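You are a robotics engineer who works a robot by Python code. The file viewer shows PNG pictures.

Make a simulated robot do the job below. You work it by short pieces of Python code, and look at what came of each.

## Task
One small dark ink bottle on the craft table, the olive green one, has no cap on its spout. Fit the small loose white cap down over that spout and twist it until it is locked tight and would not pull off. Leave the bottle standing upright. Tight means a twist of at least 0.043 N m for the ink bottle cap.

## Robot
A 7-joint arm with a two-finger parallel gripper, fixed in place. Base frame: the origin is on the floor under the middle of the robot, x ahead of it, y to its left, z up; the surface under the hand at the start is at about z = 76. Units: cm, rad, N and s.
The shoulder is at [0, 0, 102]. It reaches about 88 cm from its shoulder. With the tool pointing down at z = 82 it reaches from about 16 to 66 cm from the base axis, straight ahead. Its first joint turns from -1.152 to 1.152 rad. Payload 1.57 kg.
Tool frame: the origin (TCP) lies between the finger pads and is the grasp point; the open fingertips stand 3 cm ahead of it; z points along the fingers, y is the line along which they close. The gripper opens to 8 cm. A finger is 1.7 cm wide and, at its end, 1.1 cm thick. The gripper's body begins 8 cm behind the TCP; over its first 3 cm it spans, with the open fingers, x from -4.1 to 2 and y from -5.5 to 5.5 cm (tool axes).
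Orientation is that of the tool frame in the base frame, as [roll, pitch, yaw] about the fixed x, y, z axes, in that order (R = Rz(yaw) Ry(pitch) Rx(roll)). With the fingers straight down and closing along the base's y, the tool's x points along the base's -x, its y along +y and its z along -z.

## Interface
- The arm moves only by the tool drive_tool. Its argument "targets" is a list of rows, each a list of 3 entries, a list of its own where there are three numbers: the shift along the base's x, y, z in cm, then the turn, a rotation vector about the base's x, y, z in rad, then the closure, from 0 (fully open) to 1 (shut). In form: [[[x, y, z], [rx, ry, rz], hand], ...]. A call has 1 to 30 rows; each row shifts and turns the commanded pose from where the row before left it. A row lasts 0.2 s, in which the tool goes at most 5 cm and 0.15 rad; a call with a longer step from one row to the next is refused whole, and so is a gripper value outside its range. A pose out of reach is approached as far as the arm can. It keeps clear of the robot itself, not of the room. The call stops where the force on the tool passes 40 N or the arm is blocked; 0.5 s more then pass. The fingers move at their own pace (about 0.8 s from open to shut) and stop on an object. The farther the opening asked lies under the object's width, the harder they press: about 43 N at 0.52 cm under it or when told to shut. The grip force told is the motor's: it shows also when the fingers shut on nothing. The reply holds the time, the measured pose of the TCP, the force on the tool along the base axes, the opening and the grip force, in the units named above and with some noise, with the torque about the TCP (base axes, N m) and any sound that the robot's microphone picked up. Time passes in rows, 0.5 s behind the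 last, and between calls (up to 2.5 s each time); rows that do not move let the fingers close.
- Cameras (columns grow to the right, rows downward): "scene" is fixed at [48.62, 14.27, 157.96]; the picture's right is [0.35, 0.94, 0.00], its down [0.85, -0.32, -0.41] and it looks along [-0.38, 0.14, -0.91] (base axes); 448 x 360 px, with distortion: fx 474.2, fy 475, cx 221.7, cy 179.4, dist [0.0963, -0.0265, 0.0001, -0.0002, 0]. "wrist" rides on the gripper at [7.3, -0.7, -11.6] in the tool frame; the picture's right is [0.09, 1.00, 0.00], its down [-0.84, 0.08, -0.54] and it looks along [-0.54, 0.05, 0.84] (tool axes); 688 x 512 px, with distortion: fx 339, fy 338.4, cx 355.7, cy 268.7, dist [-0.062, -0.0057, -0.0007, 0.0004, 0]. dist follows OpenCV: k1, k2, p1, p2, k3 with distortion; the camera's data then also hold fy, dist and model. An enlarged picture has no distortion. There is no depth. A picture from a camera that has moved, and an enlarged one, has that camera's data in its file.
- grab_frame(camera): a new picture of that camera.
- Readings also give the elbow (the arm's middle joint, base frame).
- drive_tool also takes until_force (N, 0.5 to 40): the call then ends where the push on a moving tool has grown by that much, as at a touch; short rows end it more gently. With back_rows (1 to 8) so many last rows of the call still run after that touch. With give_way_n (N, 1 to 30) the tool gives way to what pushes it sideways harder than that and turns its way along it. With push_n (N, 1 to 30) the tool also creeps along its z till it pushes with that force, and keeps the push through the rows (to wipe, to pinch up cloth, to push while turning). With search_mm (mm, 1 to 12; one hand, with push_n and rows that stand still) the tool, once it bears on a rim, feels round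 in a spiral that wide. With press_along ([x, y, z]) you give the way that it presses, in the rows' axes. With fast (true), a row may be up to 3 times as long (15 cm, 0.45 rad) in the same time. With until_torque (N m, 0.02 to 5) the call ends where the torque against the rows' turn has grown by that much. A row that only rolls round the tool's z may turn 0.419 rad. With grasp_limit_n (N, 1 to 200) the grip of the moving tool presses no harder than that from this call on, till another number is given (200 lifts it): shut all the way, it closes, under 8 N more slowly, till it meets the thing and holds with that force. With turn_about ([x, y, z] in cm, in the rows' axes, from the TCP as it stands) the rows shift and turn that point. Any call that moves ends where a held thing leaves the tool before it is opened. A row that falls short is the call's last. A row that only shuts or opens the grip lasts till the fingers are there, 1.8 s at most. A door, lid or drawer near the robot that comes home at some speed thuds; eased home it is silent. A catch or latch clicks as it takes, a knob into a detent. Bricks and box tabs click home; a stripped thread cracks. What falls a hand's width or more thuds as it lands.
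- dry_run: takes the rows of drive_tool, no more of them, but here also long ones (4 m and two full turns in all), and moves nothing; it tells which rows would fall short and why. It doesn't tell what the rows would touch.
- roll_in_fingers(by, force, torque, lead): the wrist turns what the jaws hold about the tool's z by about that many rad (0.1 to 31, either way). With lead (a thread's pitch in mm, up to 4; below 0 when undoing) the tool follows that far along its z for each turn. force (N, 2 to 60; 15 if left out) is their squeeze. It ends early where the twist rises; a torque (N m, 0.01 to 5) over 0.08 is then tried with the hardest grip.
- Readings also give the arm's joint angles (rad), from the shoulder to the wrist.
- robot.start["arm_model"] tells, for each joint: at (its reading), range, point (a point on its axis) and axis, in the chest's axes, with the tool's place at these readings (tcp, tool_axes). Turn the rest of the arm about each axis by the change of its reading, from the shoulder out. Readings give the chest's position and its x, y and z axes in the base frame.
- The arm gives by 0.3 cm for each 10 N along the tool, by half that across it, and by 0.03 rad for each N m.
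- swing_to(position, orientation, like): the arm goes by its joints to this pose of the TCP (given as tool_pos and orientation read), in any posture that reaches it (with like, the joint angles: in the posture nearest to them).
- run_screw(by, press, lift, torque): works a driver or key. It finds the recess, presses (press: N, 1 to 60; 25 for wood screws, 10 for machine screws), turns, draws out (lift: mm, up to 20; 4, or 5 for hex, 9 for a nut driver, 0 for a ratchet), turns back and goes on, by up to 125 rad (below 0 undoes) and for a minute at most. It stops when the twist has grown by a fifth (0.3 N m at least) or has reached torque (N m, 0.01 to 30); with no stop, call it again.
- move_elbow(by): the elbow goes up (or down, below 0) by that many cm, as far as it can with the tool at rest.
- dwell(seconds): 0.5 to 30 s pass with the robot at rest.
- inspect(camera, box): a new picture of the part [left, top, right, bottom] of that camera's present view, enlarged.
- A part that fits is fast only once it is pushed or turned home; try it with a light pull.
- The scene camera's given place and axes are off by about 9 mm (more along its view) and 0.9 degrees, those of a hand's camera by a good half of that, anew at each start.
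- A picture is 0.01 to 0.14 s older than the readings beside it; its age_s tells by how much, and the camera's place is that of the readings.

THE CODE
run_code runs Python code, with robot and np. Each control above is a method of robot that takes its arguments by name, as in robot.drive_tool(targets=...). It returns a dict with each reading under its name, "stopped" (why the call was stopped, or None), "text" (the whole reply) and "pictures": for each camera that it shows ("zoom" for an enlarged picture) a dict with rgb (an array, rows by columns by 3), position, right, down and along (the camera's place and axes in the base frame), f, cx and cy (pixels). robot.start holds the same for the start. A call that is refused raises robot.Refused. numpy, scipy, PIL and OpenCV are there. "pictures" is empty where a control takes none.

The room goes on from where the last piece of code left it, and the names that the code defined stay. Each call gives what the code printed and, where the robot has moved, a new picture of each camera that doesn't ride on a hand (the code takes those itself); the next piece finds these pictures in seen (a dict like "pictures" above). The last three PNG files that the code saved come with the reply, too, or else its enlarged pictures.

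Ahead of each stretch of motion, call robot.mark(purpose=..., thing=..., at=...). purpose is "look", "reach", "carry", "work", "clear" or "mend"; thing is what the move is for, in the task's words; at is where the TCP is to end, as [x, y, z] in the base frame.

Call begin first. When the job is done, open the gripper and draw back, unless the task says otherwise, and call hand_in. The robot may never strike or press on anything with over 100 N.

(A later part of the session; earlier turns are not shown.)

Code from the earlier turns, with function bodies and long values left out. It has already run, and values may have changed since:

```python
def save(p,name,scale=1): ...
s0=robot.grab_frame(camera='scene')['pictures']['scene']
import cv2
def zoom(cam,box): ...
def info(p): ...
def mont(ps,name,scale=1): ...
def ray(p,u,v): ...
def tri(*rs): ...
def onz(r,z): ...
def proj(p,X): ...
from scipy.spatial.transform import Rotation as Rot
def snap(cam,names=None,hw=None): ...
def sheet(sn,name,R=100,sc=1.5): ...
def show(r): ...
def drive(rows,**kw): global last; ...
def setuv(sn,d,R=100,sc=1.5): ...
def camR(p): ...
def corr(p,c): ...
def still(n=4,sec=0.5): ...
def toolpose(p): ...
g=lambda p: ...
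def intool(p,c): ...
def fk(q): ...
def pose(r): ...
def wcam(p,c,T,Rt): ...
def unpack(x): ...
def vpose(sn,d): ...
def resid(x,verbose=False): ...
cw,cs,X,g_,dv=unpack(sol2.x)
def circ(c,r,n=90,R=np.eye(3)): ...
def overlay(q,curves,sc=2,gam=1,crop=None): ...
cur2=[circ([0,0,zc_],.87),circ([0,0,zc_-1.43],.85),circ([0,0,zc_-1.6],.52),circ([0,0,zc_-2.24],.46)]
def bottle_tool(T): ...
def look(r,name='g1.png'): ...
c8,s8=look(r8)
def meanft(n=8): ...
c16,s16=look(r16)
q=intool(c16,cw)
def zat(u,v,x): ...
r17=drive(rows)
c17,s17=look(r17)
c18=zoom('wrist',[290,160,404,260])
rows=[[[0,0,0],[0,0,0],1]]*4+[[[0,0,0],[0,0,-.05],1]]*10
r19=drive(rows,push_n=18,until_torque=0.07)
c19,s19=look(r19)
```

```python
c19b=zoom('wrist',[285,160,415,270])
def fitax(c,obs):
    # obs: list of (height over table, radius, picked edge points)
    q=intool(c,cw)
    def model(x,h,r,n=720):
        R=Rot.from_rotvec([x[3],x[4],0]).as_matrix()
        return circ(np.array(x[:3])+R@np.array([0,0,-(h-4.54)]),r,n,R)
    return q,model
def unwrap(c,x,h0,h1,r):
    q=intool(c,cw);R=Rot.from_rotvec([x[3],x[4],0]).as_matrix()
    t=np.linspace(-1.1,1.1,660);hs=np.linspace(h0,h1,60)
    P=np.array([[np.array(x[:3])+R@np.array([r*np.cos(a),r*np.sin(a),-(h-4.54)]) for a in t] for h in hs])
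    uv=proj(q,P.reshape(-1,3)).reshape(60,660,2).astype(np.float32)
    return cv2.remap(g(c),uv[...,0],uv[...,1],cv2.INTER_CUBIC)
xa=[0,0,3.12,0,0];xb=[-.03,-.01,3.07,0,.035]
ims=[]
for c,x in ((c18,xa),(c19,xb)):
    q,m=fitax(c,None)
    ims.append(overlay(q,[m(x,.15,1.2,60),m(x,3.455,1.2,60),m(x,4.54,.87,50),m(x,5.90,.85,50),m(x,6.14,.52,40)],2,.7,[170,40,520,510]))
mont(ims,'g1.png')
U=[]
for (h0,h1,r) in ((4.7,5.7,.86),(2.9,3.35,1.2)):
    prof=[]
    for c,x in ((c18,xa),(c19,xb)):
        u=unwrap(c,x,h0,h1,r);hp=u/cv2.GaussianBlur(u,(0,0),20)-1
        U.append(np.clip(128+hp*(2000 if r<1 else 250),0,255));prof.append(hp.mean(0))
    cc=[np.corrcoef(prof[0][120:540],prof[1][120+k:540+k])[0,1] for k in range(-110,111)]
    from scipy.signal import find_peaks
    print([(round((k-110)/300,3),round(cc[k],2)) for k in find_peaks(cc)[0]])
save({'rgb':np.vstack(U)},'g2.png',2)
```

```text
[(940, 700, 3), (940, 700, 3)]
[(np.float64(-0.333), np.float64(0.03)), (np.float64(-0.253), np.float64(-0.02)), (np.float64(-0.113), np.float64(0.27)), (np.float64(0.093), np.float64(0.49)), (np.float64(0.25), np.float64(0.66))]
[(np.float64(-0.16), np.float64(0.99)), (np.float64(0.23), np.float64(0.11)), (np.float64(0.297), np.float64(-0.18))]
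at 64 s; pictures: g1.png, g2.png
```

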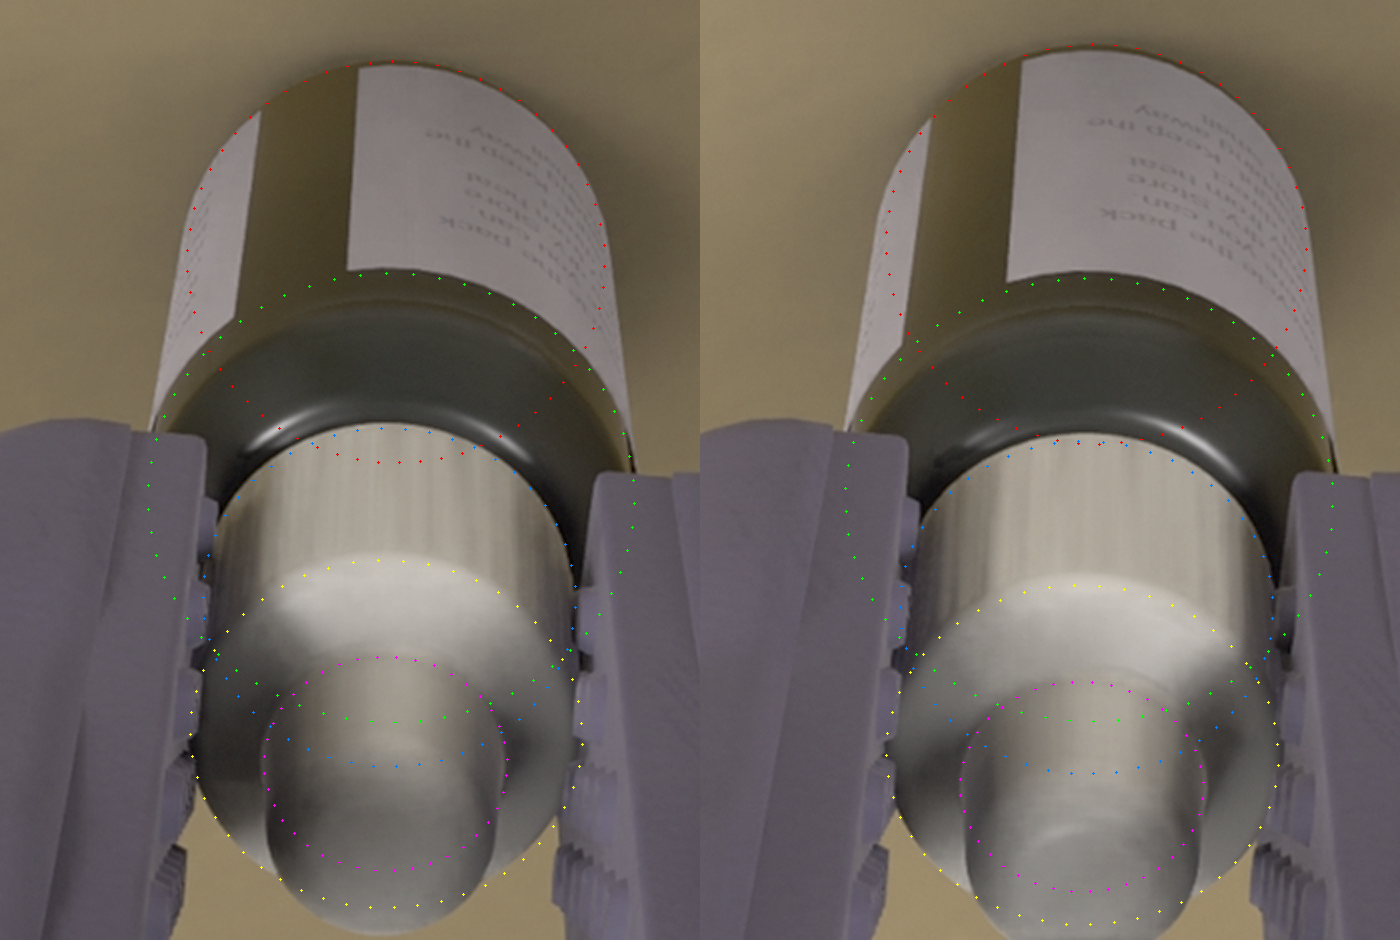

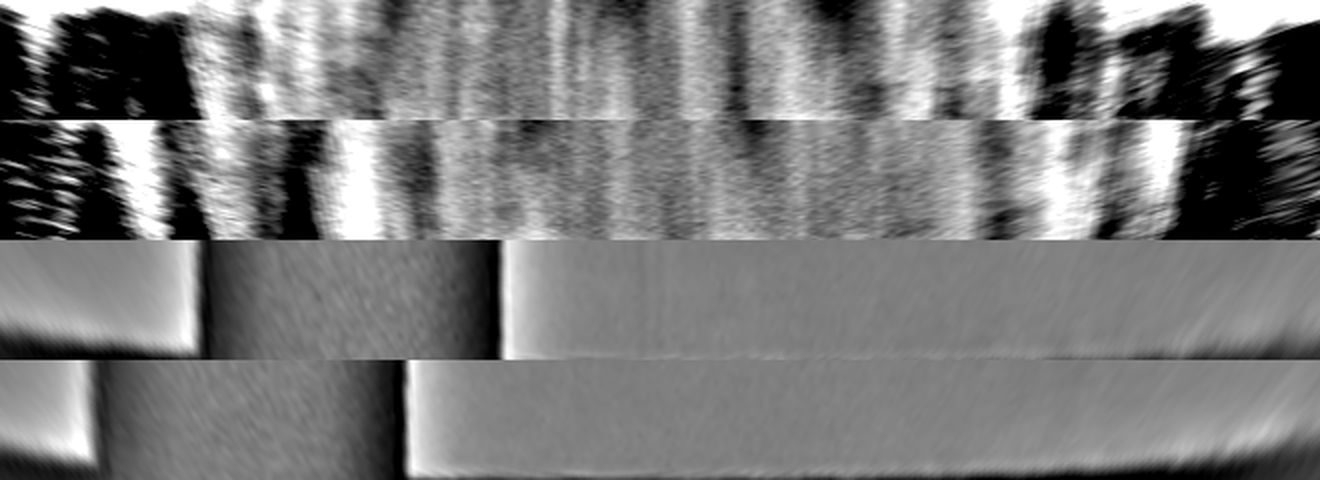

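```python
r20=drive([[[0,0,0],[0,0,-1e-4],1]]*15,until_torque=0.025)
```

```text
clock: 67.3
tool_pos: [25.24, 30.28, 83.7]
orientation: [3.136, 0.006, -3.068]
wrist_force: [0.3, -0.7, 1.5]
wrist_torque: [-0.01, -0.03, -0.01]
finger_gap: 1.58
gripper_force: 25.0
joint angles: [-0.876, 0.293, 0.604, 1.698, -0.002, 0.539, 0.803]
elbow: [13.89, 16.84, 128.97]
joints allow a turn about the tool's z of: [2.094, -3.665]
chest position: [0.11, -0.06, 101.97]
chest axes: [[1.0, 0.0, 0.0], [0.0, 1.0, 0.0], [0.0, 0.0, 1.0]]
at 67 s; pictures: scene
```

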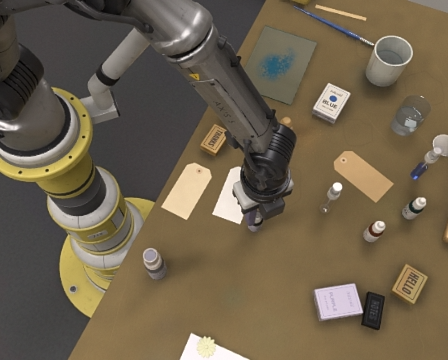

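```python
robot.mark(purpose='work',thing='light pull on the white cap',at=[25.24,30.25,84.4])
r21=drive([[[0,0,.35],[0,0,0],1]]*2)
c21,s21=look(r21)
mont([overlay(c19,[],2,.7,[170,40,520,510]),overlay(c21,[],2,.7,[170,40,520,510])],'g2.png')
```

```text
clock: 68.0
tool_pos: [25.15, 30.17, 84.19]
orientation: [3.135, 0.004, -3.069]
wrist_force: [-0.2, 0.1, 0.6]
wrist_torque: [0.01, -0.01, -0.02]
finger_gap: 1.58
gripper_force: 24.6
joint angles: [-0.874, 0.283, 0.597, 1.702, 0.0, 0.553, 0.801]
elbow: [13.54, 16.24, 129.33]
joints allow a turn about the tool's z of: [2.094, -3.665]
chest position: [0.11, -0.06, 101.97]
chest axes: [[1.0, 0.0, 0.0], [0.0, 1.0, 0.0], [0.0, 0.0, 1.0]]
[25.16  30.121 84.157] [25.169 30.071 84.123]
[(510, 450, 3), (510, 450, 3), (510, 520, 3)]
[(940, 700, 3), (940, 700, 3)]
at 68 s; pictures: scene, g1.png, g2.png
```

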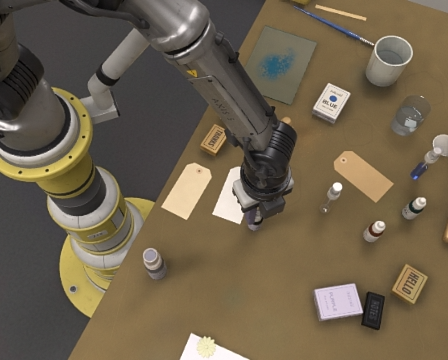

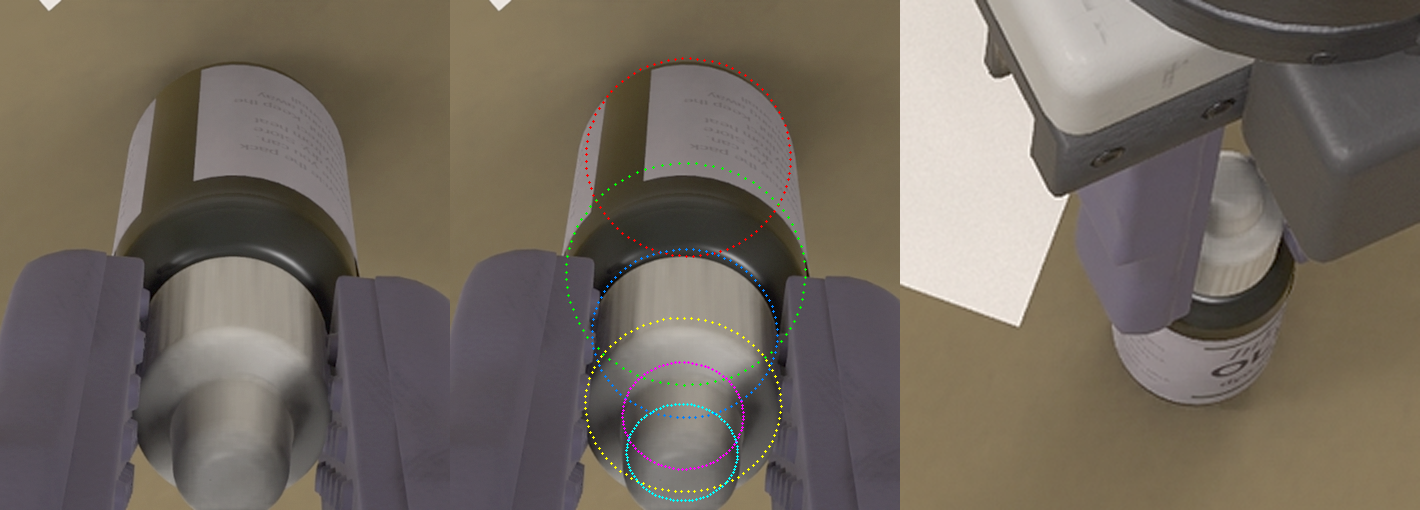

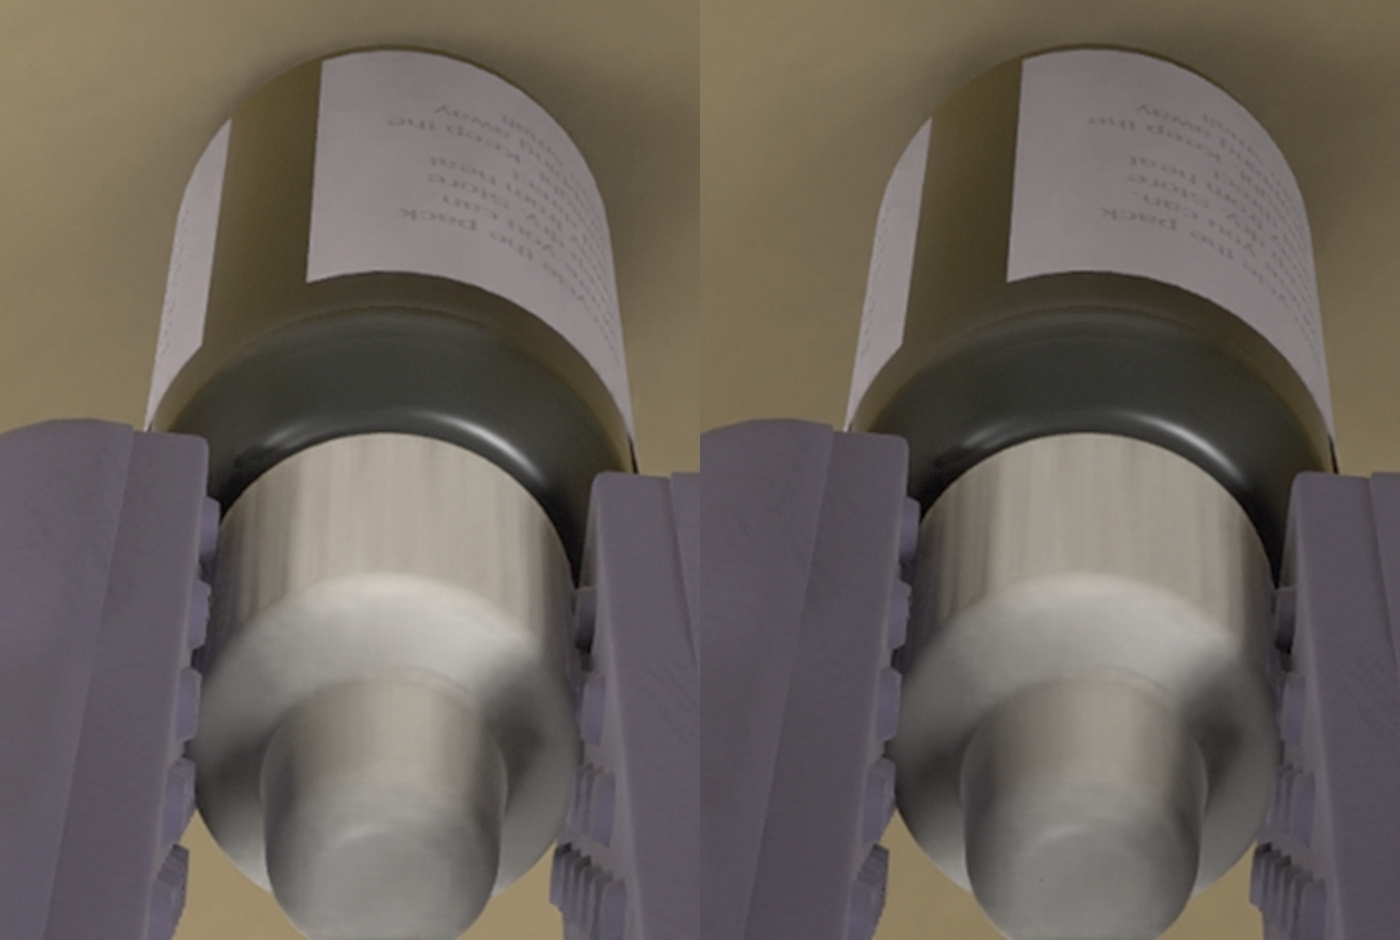

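```python
robot.mark(purpose='carry',thing='capped olive green ink bottle back onto the table',at=[25.2,30.15,83.65])
r22=drive([[[0,0,-.12],[0,0,0],1]]*9,until_force=2.5)
T,_=pose(r22);print(T)
if r22['stopped'] and T[2]<83.85:
    robot.mark(purpose='clear',thing='capped olive green ink bottle',at=[25.2,30.15,97.6])
    r23=drive([[[0,0,0],[0,0,0],.6]]+[[[0,0,z],[0,0,0],c] for z,c in zip([1,2.5,3.5,3.5,2.5,1],[.45,.3,.15,0,0,0])])
    w=robot.grab_frame(camera='wrist')['pictures']['wrist'];u,v=proj(w,[25.1,30.1,79.5])
    c23=zoom('wrist',[int(u-57),int(v-43),int(u+57),int(v+43)]);s23=zoom('scene',[215,185,290,245])
    mont([w,c23],'g1.png');save(s23,'g2.png',2)
    mont([s0,robot.grab_frame(camera='scene')['pictures']['scene']],'g3.png',1.7)
```

```text
clock: 70.1
tool_pos: [25.25, 30.32, 83.66]
orientation: [3.135, 0.004, -3.069]
wrist_force: [0.6, 0.2, 1.0]
wrist_torque: [-0.01, -0.01, -0.01]
finger_gap: 1.58
gripper_force: 24.1
joint angles: [-0.876, 0.295, 0.602, 1.695, 0.0, 0.541, 0.803]
elbow: [13.75, 16.54, 129.0]
joints allow a turn about the tool's z of: [2.094, -3.665]
chest position: [0.11, -0.06, 101.97]
chest axes: [[1.0, 0.0, 0.0], [0.0, 1.0, 0.0], [0.0, 0.0, 1.0]]
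stopped in row 8: the force on the tool changed by as much as was asked; the commanded pose now lies on the row's line, as far along as the tool got
[25.239 30.292 83.634]
clock: 72.3
tool_pos: [25.02, 30.2, 97.56]
orientation: [3.132, 0.009, -3.078]
wrist_force: [-0.3, 0.6, 0.2]
wrist_torque: [-0.01, -0.05, 0.02]
finger_gap: 7.99
gripper_force: 0.0
joint angles: [-0.876, 0.115, 0.419, 1.679, 0.0, 0.918, 0.813]
elbow: [9.3, 10.87, 134.55]
joints allow a turn about the tool's z of: [2.094, -3.665]
chest position: [0.11, -0.06, 101.97]
chest axes: [[1.0, 0.0, 0.0], [0.0, 1.0, 0.0], [0.0, 0.0, 1.0]]
[(512, 688, 3), (512, 688, 3)]
[(360, 448, 3), (360, 448, 3)]
at 72 s; pictures: scene, g1.png, g2.png, g3.png
```

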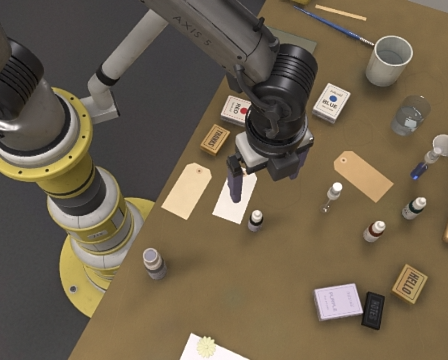

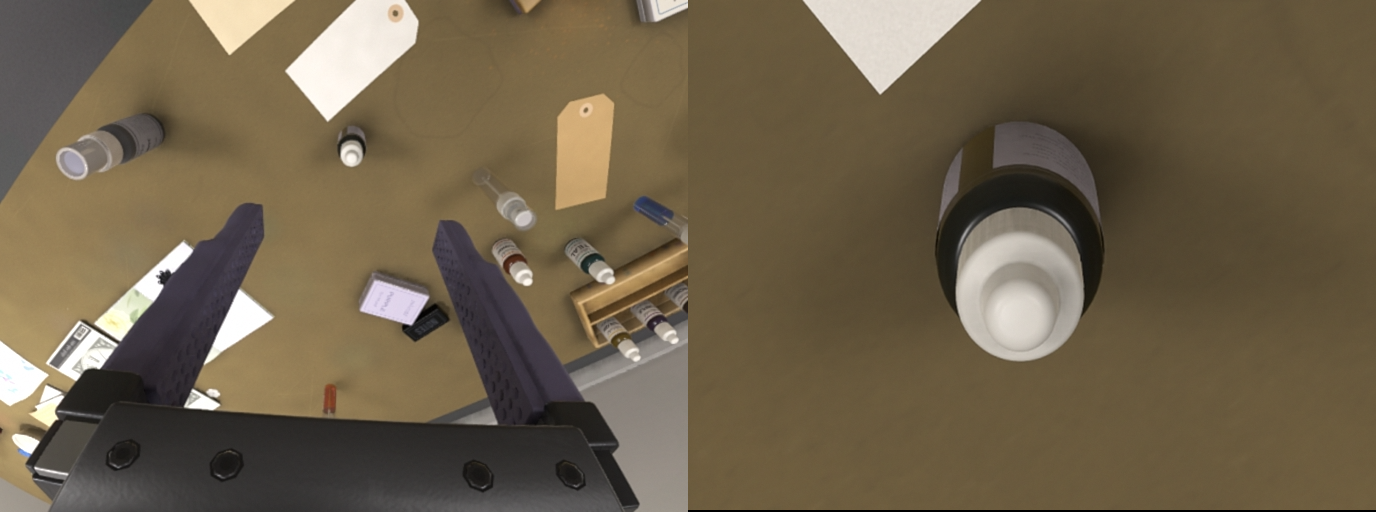

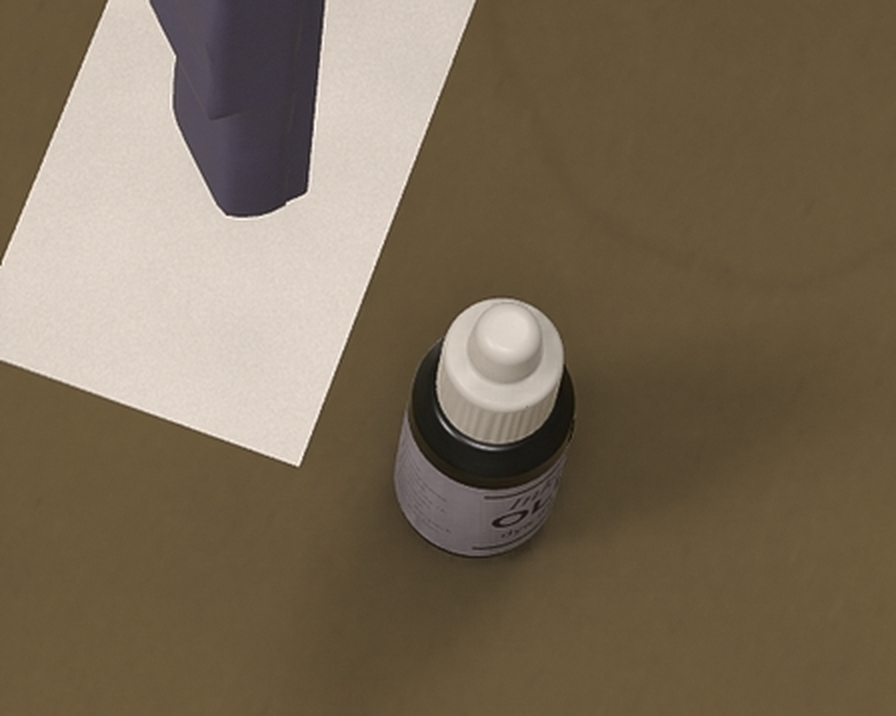

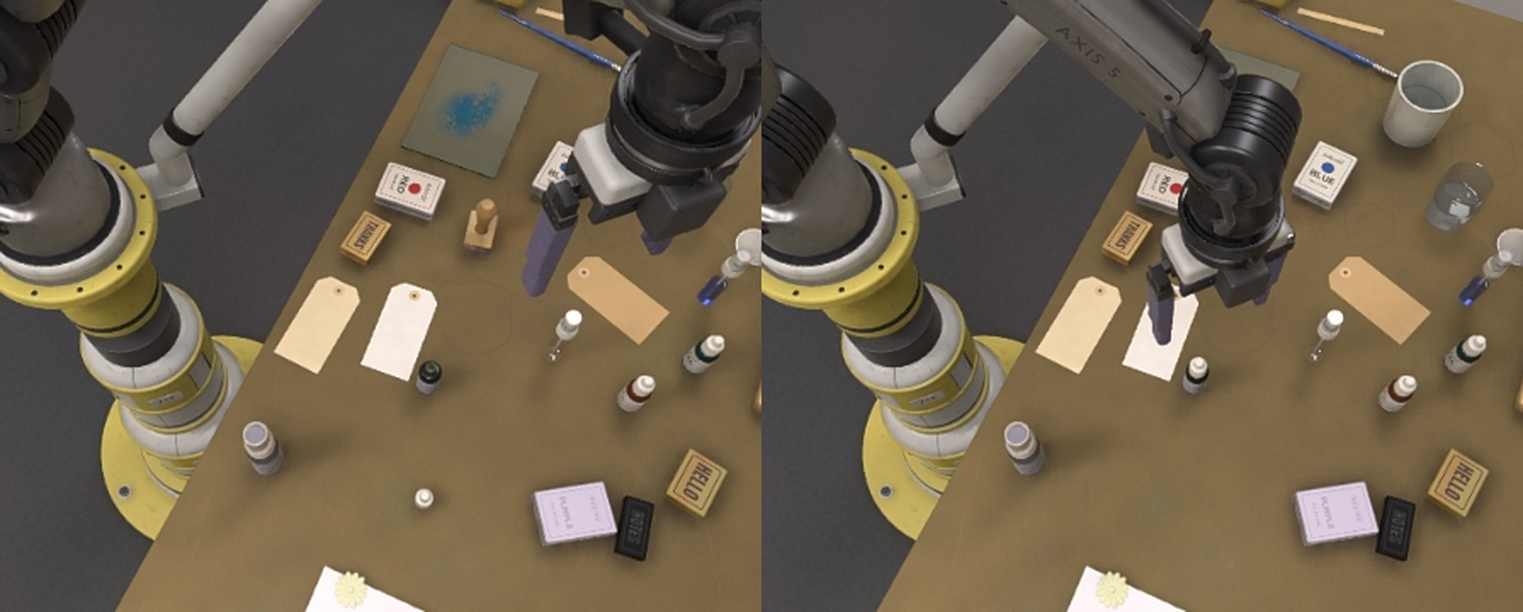

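Request:
hand_in()

```text
Handed in.
```

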